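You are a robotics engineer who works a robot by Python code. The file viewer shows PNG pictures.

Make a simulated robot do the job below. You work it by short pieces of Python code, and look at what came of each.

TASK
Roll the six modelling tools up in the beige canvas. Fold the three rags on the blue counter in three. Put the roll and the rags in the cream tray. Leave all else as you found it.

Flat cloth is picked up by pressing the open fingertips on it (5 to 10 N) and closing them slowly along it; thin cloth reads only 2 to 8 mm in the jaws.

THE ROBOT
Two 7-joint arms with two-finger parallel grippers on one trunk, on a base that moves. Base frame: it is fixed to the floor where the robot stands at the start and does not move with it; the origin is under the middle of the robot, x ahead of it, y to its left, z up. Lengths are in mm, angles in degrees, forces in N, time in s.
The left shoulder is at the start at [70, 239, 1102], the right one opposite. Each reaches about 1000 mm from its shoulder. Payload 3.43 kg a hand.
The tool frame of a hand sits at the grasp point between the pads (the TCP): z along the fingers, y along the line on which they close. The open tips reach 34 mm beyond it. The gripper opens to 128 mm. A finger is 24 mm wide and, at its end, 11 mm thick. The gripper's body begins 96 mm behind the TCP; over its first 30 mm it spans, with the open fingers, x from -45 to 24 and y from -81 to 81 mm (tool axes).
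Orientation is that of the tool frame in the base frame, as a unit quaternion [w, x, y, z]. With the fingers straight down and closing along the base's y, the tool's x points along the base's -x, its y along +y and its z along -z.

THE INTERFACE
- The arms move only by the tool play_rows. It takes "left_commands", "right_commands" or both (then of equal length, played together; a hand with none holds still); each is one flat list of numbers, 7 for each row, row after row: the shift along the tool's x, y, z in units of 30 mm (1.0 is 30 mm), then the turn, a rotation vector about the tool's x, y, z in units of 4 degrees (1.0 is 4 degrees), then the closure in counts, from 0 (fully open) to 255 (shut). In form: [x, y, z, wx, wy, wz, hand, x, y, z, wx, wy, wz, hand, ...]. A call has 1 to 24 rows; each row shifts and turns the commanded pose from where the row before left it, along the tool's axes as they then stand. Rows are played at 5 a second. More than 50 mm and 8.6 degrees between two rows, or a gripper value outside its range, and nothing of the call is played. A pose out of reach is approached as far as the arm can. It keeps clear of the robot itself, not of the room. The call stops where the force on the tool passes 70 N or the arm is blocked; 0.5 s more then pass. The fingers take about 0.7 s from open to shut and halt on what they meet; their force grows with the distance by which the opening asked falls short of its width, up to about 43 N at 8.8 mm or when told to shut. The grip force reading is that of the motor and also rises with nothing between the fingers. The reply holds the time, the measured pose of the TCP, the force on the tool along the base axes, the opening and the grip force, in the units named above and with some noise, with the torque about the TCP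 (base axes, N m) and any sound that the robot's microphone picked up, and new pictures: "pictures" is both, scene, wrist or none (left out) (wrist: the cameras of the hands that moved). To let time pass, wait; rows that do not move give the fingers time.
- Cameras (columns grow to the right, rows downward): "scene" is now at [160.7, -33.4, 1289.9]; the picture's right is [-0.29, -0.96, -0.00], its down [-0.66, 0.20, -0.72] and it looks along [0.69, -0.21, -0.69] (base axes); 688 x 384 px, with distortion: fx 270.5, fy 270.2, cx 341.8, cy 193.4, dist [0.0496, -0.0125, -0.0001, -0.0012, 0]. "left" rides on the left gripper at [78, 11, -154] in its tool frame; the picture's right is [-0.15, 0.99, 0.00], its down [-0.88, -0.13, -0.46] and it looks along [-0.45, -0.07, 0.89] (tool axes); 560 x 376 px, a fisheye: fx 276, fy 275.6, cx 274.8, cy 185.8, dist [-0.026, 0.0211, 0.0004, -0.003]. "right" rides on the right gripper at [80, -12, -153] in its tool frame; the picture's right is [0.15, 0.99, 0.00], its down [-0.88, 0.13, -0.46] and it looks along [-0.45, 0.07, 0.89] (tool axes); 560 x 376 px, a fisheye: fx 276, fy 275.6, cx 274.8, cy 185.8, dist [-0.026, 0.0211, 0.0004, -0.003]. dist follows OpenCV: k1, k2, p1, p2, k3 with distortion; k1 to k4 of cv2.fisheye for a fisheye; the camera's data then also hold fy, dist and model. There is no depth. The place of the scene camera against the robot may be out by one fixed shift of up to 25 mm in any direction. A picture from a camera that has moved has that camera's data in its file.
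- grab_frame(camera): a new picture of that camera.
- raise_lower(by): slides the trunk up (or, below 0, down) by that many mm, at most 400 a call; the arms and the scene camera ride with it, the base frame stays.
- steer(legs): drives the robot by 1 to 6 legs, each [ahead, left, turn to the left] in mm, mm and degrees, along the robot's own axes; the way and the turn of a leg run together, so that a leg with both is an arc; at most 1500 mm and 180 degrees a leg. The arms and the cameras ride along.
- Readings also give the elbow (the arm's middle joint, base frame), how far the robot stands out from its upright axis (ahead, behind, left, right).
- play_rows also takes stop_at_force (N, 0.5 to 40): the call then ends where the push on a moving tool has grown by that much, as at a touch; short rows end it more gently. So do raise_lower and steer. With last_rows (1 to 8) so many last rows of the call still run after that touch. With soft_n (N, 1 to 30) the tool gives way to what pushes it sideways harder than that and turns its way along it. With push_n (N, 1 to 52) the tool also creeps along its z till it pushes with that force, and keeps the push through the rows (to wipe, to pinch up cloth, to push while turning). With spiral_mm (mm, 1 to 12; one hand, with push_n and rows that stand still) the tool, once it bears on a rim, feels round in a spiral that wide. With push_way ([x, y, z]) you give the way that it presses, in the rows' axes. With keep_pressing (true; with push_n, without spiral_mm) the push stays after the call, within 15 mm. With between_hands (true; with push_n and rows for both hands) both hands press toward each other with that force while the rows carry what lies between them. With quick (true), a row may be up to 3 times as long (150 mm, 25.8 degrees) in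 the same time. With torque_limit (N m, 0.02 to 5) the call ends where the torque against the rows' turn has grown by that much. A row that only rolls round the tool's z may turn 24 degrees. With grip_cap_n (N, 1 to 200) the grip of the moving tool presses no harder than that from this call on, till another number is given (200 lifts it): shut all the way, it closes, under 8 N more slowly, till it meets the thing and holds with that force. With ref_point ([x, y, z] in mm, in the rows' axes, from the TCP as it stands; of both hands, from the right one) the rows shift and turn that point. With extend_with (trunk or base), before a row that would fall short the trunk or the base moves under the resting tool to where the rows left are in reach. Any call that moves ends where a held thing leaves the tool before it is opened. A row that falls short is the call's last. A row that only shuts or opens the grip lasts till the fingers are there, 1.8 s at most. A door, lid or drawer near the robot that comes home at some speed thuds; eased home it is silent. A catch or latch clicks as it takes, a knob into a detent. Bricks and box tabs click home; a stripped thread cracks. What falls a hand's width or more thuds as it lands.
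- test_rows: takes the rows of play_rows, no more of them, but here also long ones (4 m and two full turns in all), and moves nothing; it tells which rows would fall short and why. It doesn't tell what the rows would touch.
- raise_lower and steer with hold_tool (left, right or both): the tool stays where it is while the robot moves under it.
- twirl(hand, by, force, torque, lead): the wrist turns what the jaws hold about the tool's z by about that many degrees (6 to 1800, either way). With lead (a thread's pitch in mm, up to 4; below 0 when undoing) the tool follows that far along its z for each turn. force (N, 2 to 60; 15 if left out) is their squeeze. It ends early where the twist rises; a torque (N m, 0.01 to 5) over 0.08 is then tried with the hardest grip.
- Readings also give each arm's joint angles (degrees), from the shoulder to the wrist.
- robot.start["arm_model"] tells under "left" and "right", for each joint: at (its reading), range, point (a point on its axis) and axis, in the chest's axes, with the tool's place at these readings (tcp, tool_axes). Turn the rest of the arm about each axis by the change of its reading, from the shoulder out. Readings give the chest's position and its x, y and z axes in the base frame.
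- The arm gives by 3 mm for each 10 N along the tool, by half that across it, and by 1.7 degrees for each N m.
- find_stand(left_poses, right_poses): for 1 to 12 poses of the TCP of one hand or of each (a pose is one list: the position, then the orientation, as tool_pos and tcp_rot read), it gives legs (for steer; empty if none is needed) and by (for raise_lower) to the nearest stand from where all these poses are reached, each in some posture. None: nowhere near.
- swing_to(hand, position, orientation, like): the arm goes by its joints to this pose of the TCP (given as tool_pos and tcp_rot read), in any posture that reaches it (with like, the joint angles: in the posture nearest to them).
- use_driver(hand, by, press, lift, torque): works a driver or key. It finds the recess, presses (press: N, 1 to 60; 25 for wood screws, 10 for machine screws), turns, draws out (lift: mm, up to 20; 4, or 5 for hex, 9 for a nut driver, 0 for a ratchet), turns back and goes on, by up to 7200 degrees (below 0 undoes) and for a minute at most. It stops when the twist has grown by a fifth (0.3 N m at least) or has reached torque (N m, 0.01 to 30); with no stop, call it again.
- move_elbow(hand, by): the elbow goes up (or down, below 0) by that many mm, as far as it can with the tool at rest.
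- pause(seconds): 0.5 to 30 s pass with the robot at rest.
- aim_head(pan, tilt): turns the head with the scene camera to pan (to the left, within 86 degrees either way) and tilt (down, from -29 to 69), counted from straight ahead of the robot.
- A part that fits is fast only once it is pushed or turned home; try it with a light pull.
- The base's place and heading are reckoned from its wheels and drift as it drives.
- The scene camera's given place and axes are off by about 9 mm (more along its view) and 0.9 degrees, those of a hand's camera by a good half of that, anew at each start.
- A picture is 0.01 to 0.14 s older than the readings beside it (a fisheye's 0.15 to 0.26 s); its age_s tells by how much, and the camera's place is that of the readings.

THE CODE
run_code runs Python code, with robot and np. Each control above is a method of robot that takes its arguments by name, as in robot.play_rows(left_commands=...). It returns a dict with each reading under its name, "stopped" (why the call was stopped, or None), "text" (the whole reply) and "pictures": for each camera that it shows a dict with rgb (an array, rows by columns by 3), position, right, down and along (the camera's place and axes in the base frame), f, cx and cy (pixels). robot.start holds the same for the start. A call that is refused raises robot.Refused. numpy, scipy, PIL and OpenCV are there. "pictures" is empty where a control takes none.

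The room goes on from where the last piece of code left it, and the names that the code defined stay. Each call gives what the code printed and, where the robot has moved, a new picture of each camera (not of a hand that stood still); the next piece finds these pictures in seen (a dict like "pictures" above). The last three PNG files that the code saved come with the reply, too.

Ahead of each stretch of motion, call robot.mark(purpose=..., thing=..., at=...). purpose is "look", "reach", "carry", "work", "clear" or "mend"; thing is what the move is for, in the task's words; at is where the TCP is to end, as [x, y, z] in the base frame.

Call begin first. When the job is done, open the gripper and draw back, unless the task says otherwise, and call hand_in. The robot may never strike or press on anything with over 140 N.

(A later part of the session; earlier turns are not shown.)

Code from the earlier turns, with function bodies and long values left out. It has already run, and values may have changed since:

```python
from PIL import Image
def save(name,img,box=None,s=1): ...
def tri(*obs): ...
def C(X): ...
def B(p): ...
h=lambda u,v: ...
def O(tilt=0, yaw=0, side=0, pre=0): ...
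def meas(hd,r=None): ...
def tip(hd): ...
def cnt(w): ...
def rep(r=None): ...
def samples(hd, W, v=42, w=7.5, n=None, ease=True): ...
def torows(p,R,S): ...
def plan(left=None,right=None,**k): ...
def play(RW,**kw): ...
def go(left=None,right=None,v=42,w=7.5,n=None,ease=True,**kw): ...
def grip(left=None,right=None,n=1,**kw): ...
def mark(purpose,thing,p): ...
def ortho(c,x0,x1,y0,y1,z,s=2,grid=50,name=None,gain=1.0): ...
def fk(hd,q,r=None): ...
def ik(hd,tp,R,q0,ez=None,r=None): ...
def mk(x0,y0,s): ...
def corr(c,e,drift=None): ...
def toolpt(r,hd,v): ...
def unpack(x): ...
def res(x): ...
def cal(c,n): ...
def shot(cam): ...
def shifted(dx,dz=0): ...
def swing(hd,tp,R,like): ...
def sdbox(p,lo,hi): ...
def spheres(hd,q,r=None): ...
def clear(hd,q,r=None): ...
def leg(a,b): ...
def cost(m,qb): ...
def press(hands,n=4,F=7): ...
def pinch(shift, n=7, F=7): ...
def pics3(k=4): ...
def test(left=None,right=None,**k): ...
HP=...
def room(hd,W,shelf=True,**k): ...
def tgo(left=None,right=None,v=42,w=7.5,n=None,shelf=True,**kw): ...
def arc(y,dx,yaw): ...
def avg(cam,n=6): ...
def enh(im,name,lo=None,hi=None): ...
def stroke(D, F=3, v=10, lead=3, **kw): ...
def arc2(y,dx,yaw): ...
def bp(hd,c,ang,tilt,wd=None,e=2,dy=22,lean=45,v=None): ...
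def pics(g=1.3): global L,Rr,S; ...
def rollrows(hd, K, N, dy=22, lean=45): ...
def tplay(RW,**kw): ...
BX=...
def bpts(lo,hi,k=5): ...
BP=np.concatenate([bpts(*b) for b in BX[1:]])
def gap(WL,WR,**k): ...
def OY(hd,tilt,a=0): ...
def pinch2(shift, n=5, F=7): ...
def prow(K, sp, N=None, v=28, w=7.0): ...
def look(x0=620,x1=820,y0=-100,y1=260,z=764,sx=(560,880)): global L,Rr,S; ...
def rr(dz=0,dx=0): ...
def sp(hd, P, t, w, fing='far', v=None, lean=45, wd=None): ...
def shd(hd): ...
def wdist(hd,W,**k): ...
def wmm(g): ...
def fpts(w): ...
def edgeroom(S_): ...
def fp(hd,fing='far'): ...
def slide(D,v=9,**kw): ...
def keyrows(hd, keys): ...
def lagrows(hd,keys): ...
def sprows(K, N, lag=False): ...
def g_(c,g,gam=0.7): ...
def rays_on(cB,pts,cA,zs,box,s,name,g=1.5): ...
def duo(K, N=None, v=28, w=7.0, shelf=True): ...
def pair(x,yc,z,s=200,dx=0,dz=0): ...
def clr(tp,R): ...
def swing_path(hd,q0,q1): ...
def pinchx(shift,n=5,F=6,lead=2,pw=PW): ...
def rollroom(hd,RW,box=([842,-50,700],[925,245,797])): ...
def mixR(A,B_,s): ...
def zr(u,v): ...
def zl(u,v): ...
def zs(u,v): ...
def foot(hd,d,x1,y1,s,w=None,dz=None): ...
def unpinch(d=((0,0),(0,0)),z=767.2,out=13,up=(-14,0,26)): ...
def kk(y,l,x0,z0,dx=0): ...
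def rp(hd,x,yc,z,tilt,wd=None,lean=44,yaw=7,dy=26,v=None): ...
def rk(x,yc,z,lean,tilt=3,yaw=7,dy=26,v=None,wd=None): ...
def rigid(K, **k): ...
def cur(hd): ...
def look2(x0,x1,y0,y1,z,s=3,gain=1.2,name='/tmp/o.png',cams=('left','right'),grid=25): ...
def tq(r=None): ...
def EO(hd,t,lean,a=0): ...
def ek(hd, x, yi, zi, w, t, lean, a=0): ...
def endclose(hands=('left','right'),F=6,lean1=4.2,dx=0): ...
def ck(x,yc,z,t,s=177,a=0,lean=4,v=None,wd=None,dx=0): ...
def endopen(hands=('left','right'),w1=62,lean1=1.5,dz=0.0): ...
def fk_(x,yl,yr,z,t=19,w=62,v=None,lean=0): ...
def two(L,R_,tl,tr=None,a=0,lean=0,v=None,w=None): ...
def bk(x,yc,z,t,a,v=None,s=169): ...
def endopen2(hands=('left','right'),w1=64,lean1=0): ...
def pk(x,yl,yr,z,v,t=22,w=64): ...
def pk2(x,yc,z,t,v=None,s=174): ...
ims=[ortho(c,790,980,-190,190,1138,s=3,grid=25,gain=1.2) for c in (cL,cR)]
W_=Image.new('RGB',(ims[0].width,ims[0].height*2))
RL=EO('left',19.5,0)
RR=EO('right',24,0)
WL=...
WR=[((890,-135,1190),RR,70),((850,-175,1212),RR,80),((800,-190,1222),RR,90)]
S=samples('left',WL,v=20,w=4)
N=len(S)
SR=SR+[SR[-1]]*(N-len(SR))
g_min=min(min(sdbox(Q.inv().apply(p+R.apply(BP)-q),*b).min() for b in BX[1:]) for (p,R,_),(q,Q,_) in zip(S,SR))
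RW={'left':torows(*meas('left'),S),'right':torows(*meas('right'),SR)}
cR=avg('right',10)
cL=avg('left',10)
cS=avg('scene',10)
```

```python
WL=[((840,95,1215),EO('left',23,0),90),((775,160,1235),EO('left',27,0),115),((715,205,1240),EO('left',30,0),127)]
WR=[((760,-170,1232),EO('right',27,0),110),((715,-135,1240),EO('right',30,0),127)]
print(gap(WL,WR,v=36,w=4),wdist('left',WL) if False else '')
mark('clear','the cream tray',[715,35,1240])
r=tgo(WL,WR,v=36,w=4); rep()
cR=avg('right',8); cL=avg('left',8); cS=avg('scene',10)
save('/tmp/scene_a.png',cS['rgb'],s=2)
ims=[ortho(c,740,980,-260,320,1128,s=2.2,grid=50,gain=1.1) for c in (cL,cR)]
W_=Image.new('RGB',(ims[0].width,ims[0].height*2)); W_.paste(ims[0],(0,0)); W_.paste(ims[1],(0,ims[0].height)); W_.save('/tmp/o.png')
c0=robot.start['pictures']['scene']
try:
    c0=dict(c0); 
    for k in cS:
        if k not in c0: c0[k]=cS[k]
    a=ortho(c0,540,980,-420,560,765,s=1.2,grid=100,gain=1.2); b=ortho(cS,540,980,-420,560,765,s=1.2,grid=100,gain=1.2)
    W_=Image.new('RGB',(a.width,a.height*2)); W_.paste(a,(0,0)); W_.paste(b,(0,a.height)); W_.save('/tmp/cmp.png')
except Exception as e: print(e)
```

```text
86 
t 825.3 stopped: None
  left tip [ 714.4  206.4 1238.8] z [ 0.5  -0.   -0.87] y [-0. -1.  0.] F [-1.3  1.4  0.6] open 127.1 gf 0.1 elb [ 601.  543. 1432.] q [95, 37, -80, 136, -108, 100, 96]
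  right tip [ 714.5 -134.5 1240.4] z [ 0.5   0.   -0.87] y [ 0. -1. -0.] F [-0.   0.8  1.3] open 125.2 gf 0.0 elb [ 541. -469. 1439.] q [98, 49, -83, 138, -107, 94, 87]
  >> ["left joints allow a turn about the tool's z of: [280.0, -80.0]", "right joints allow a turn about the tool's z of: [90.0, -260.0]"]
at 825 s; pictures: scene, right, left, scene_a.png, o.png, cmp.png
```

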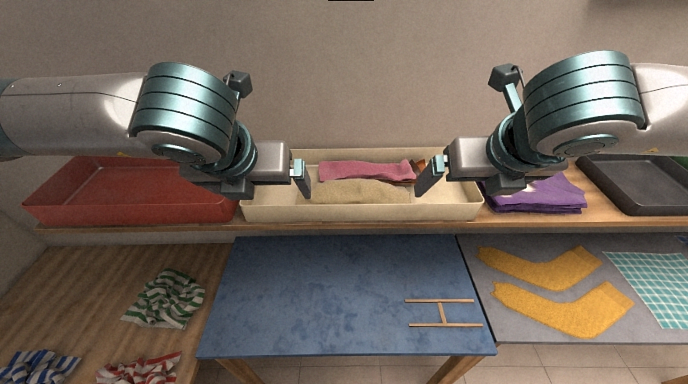

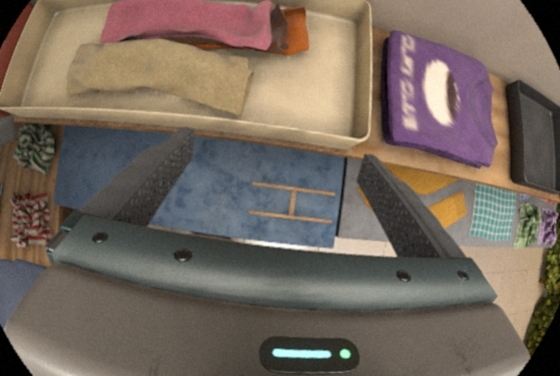

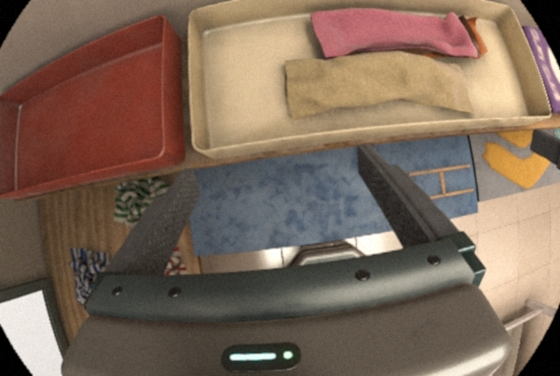

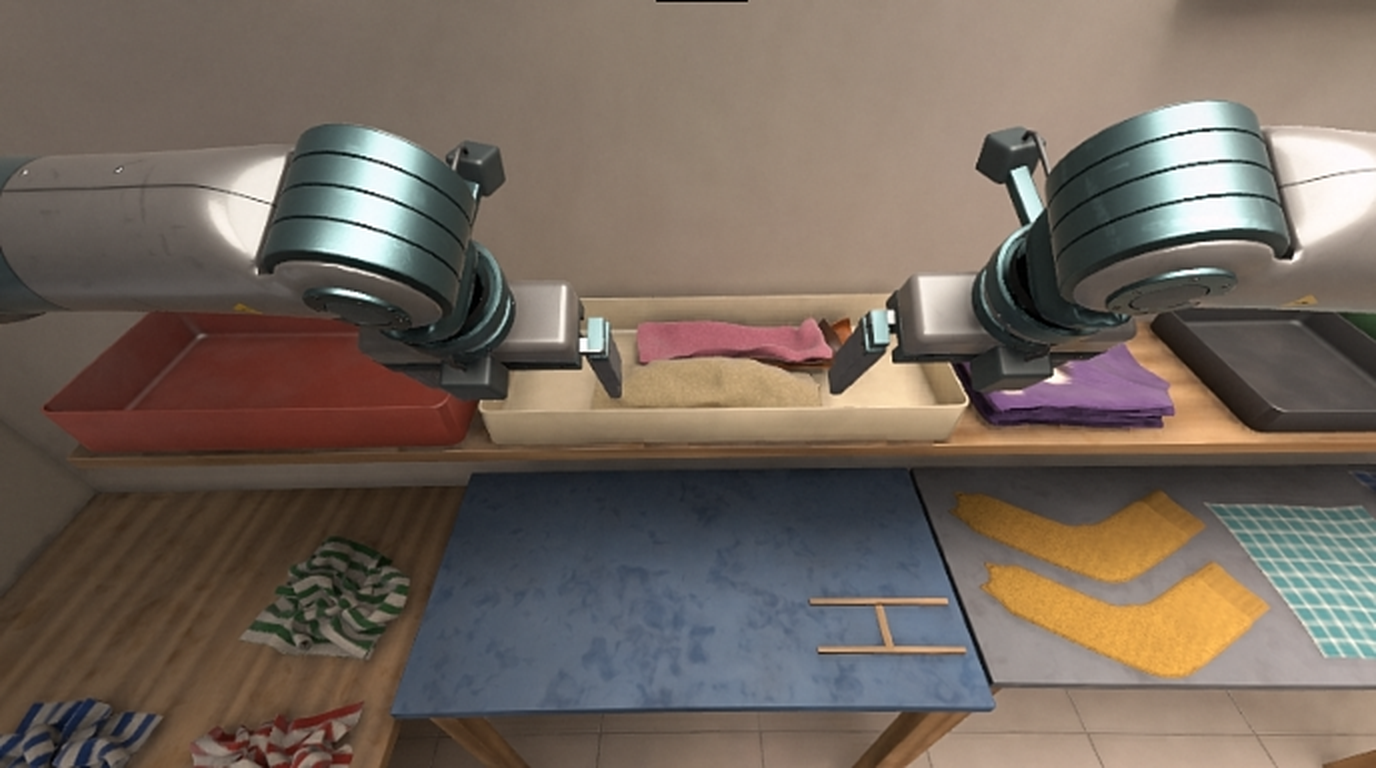

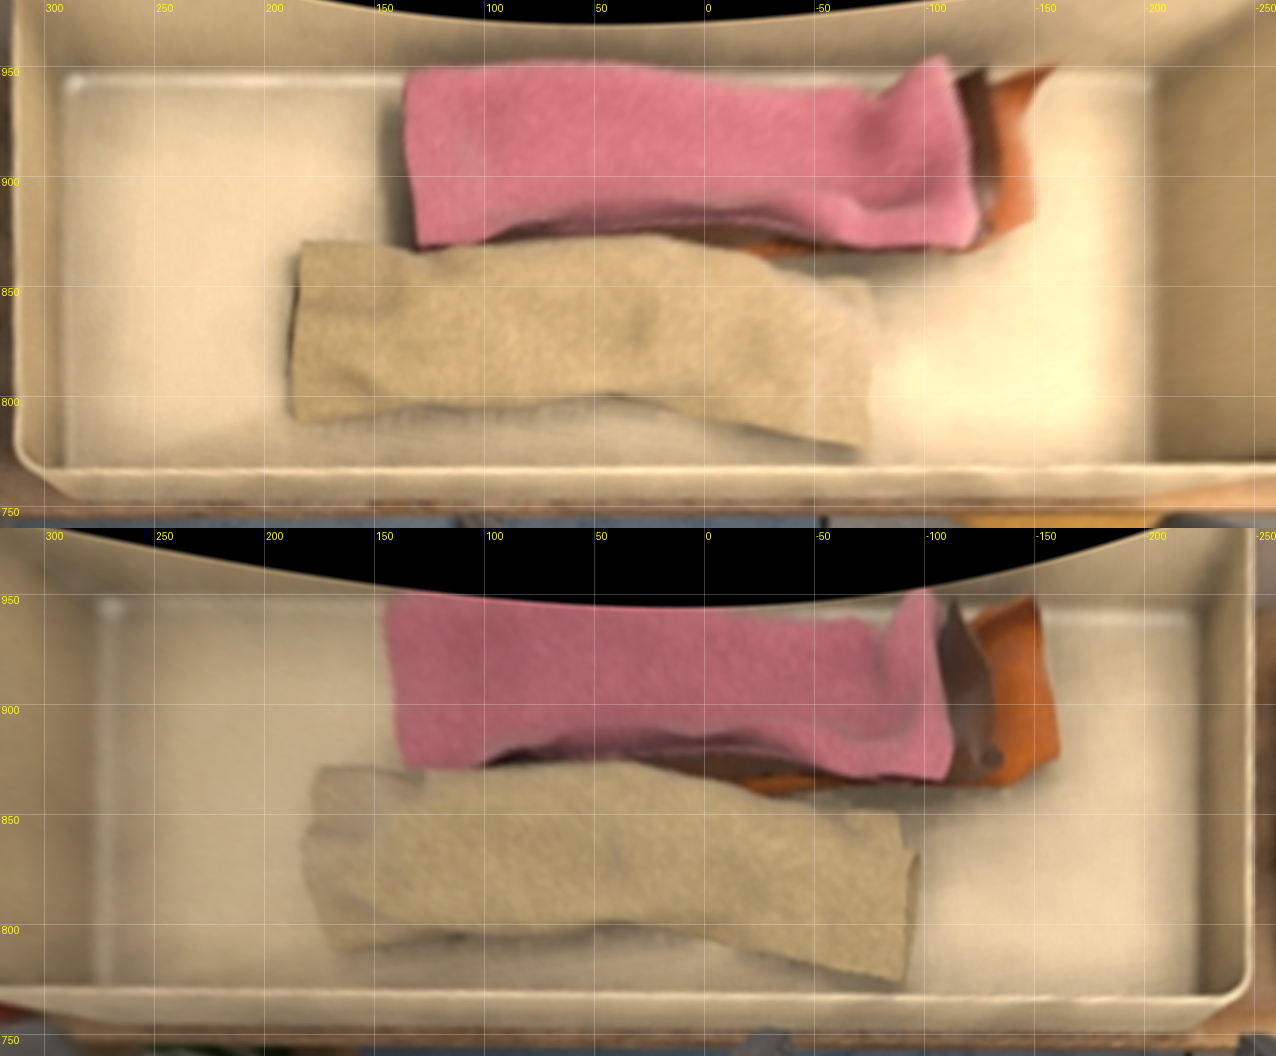

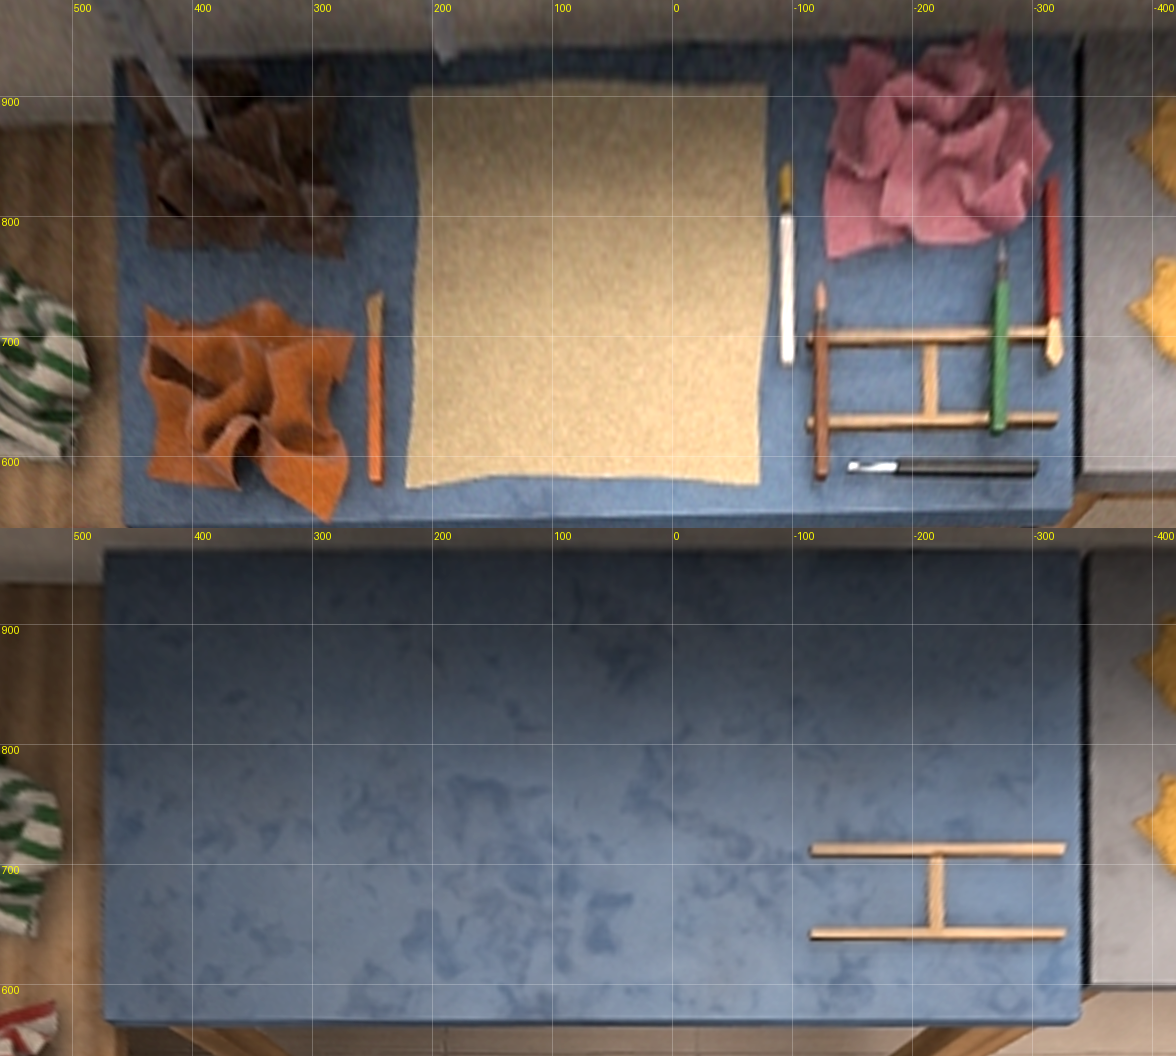

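Request:
hand_in()

```text
Handed in.
```

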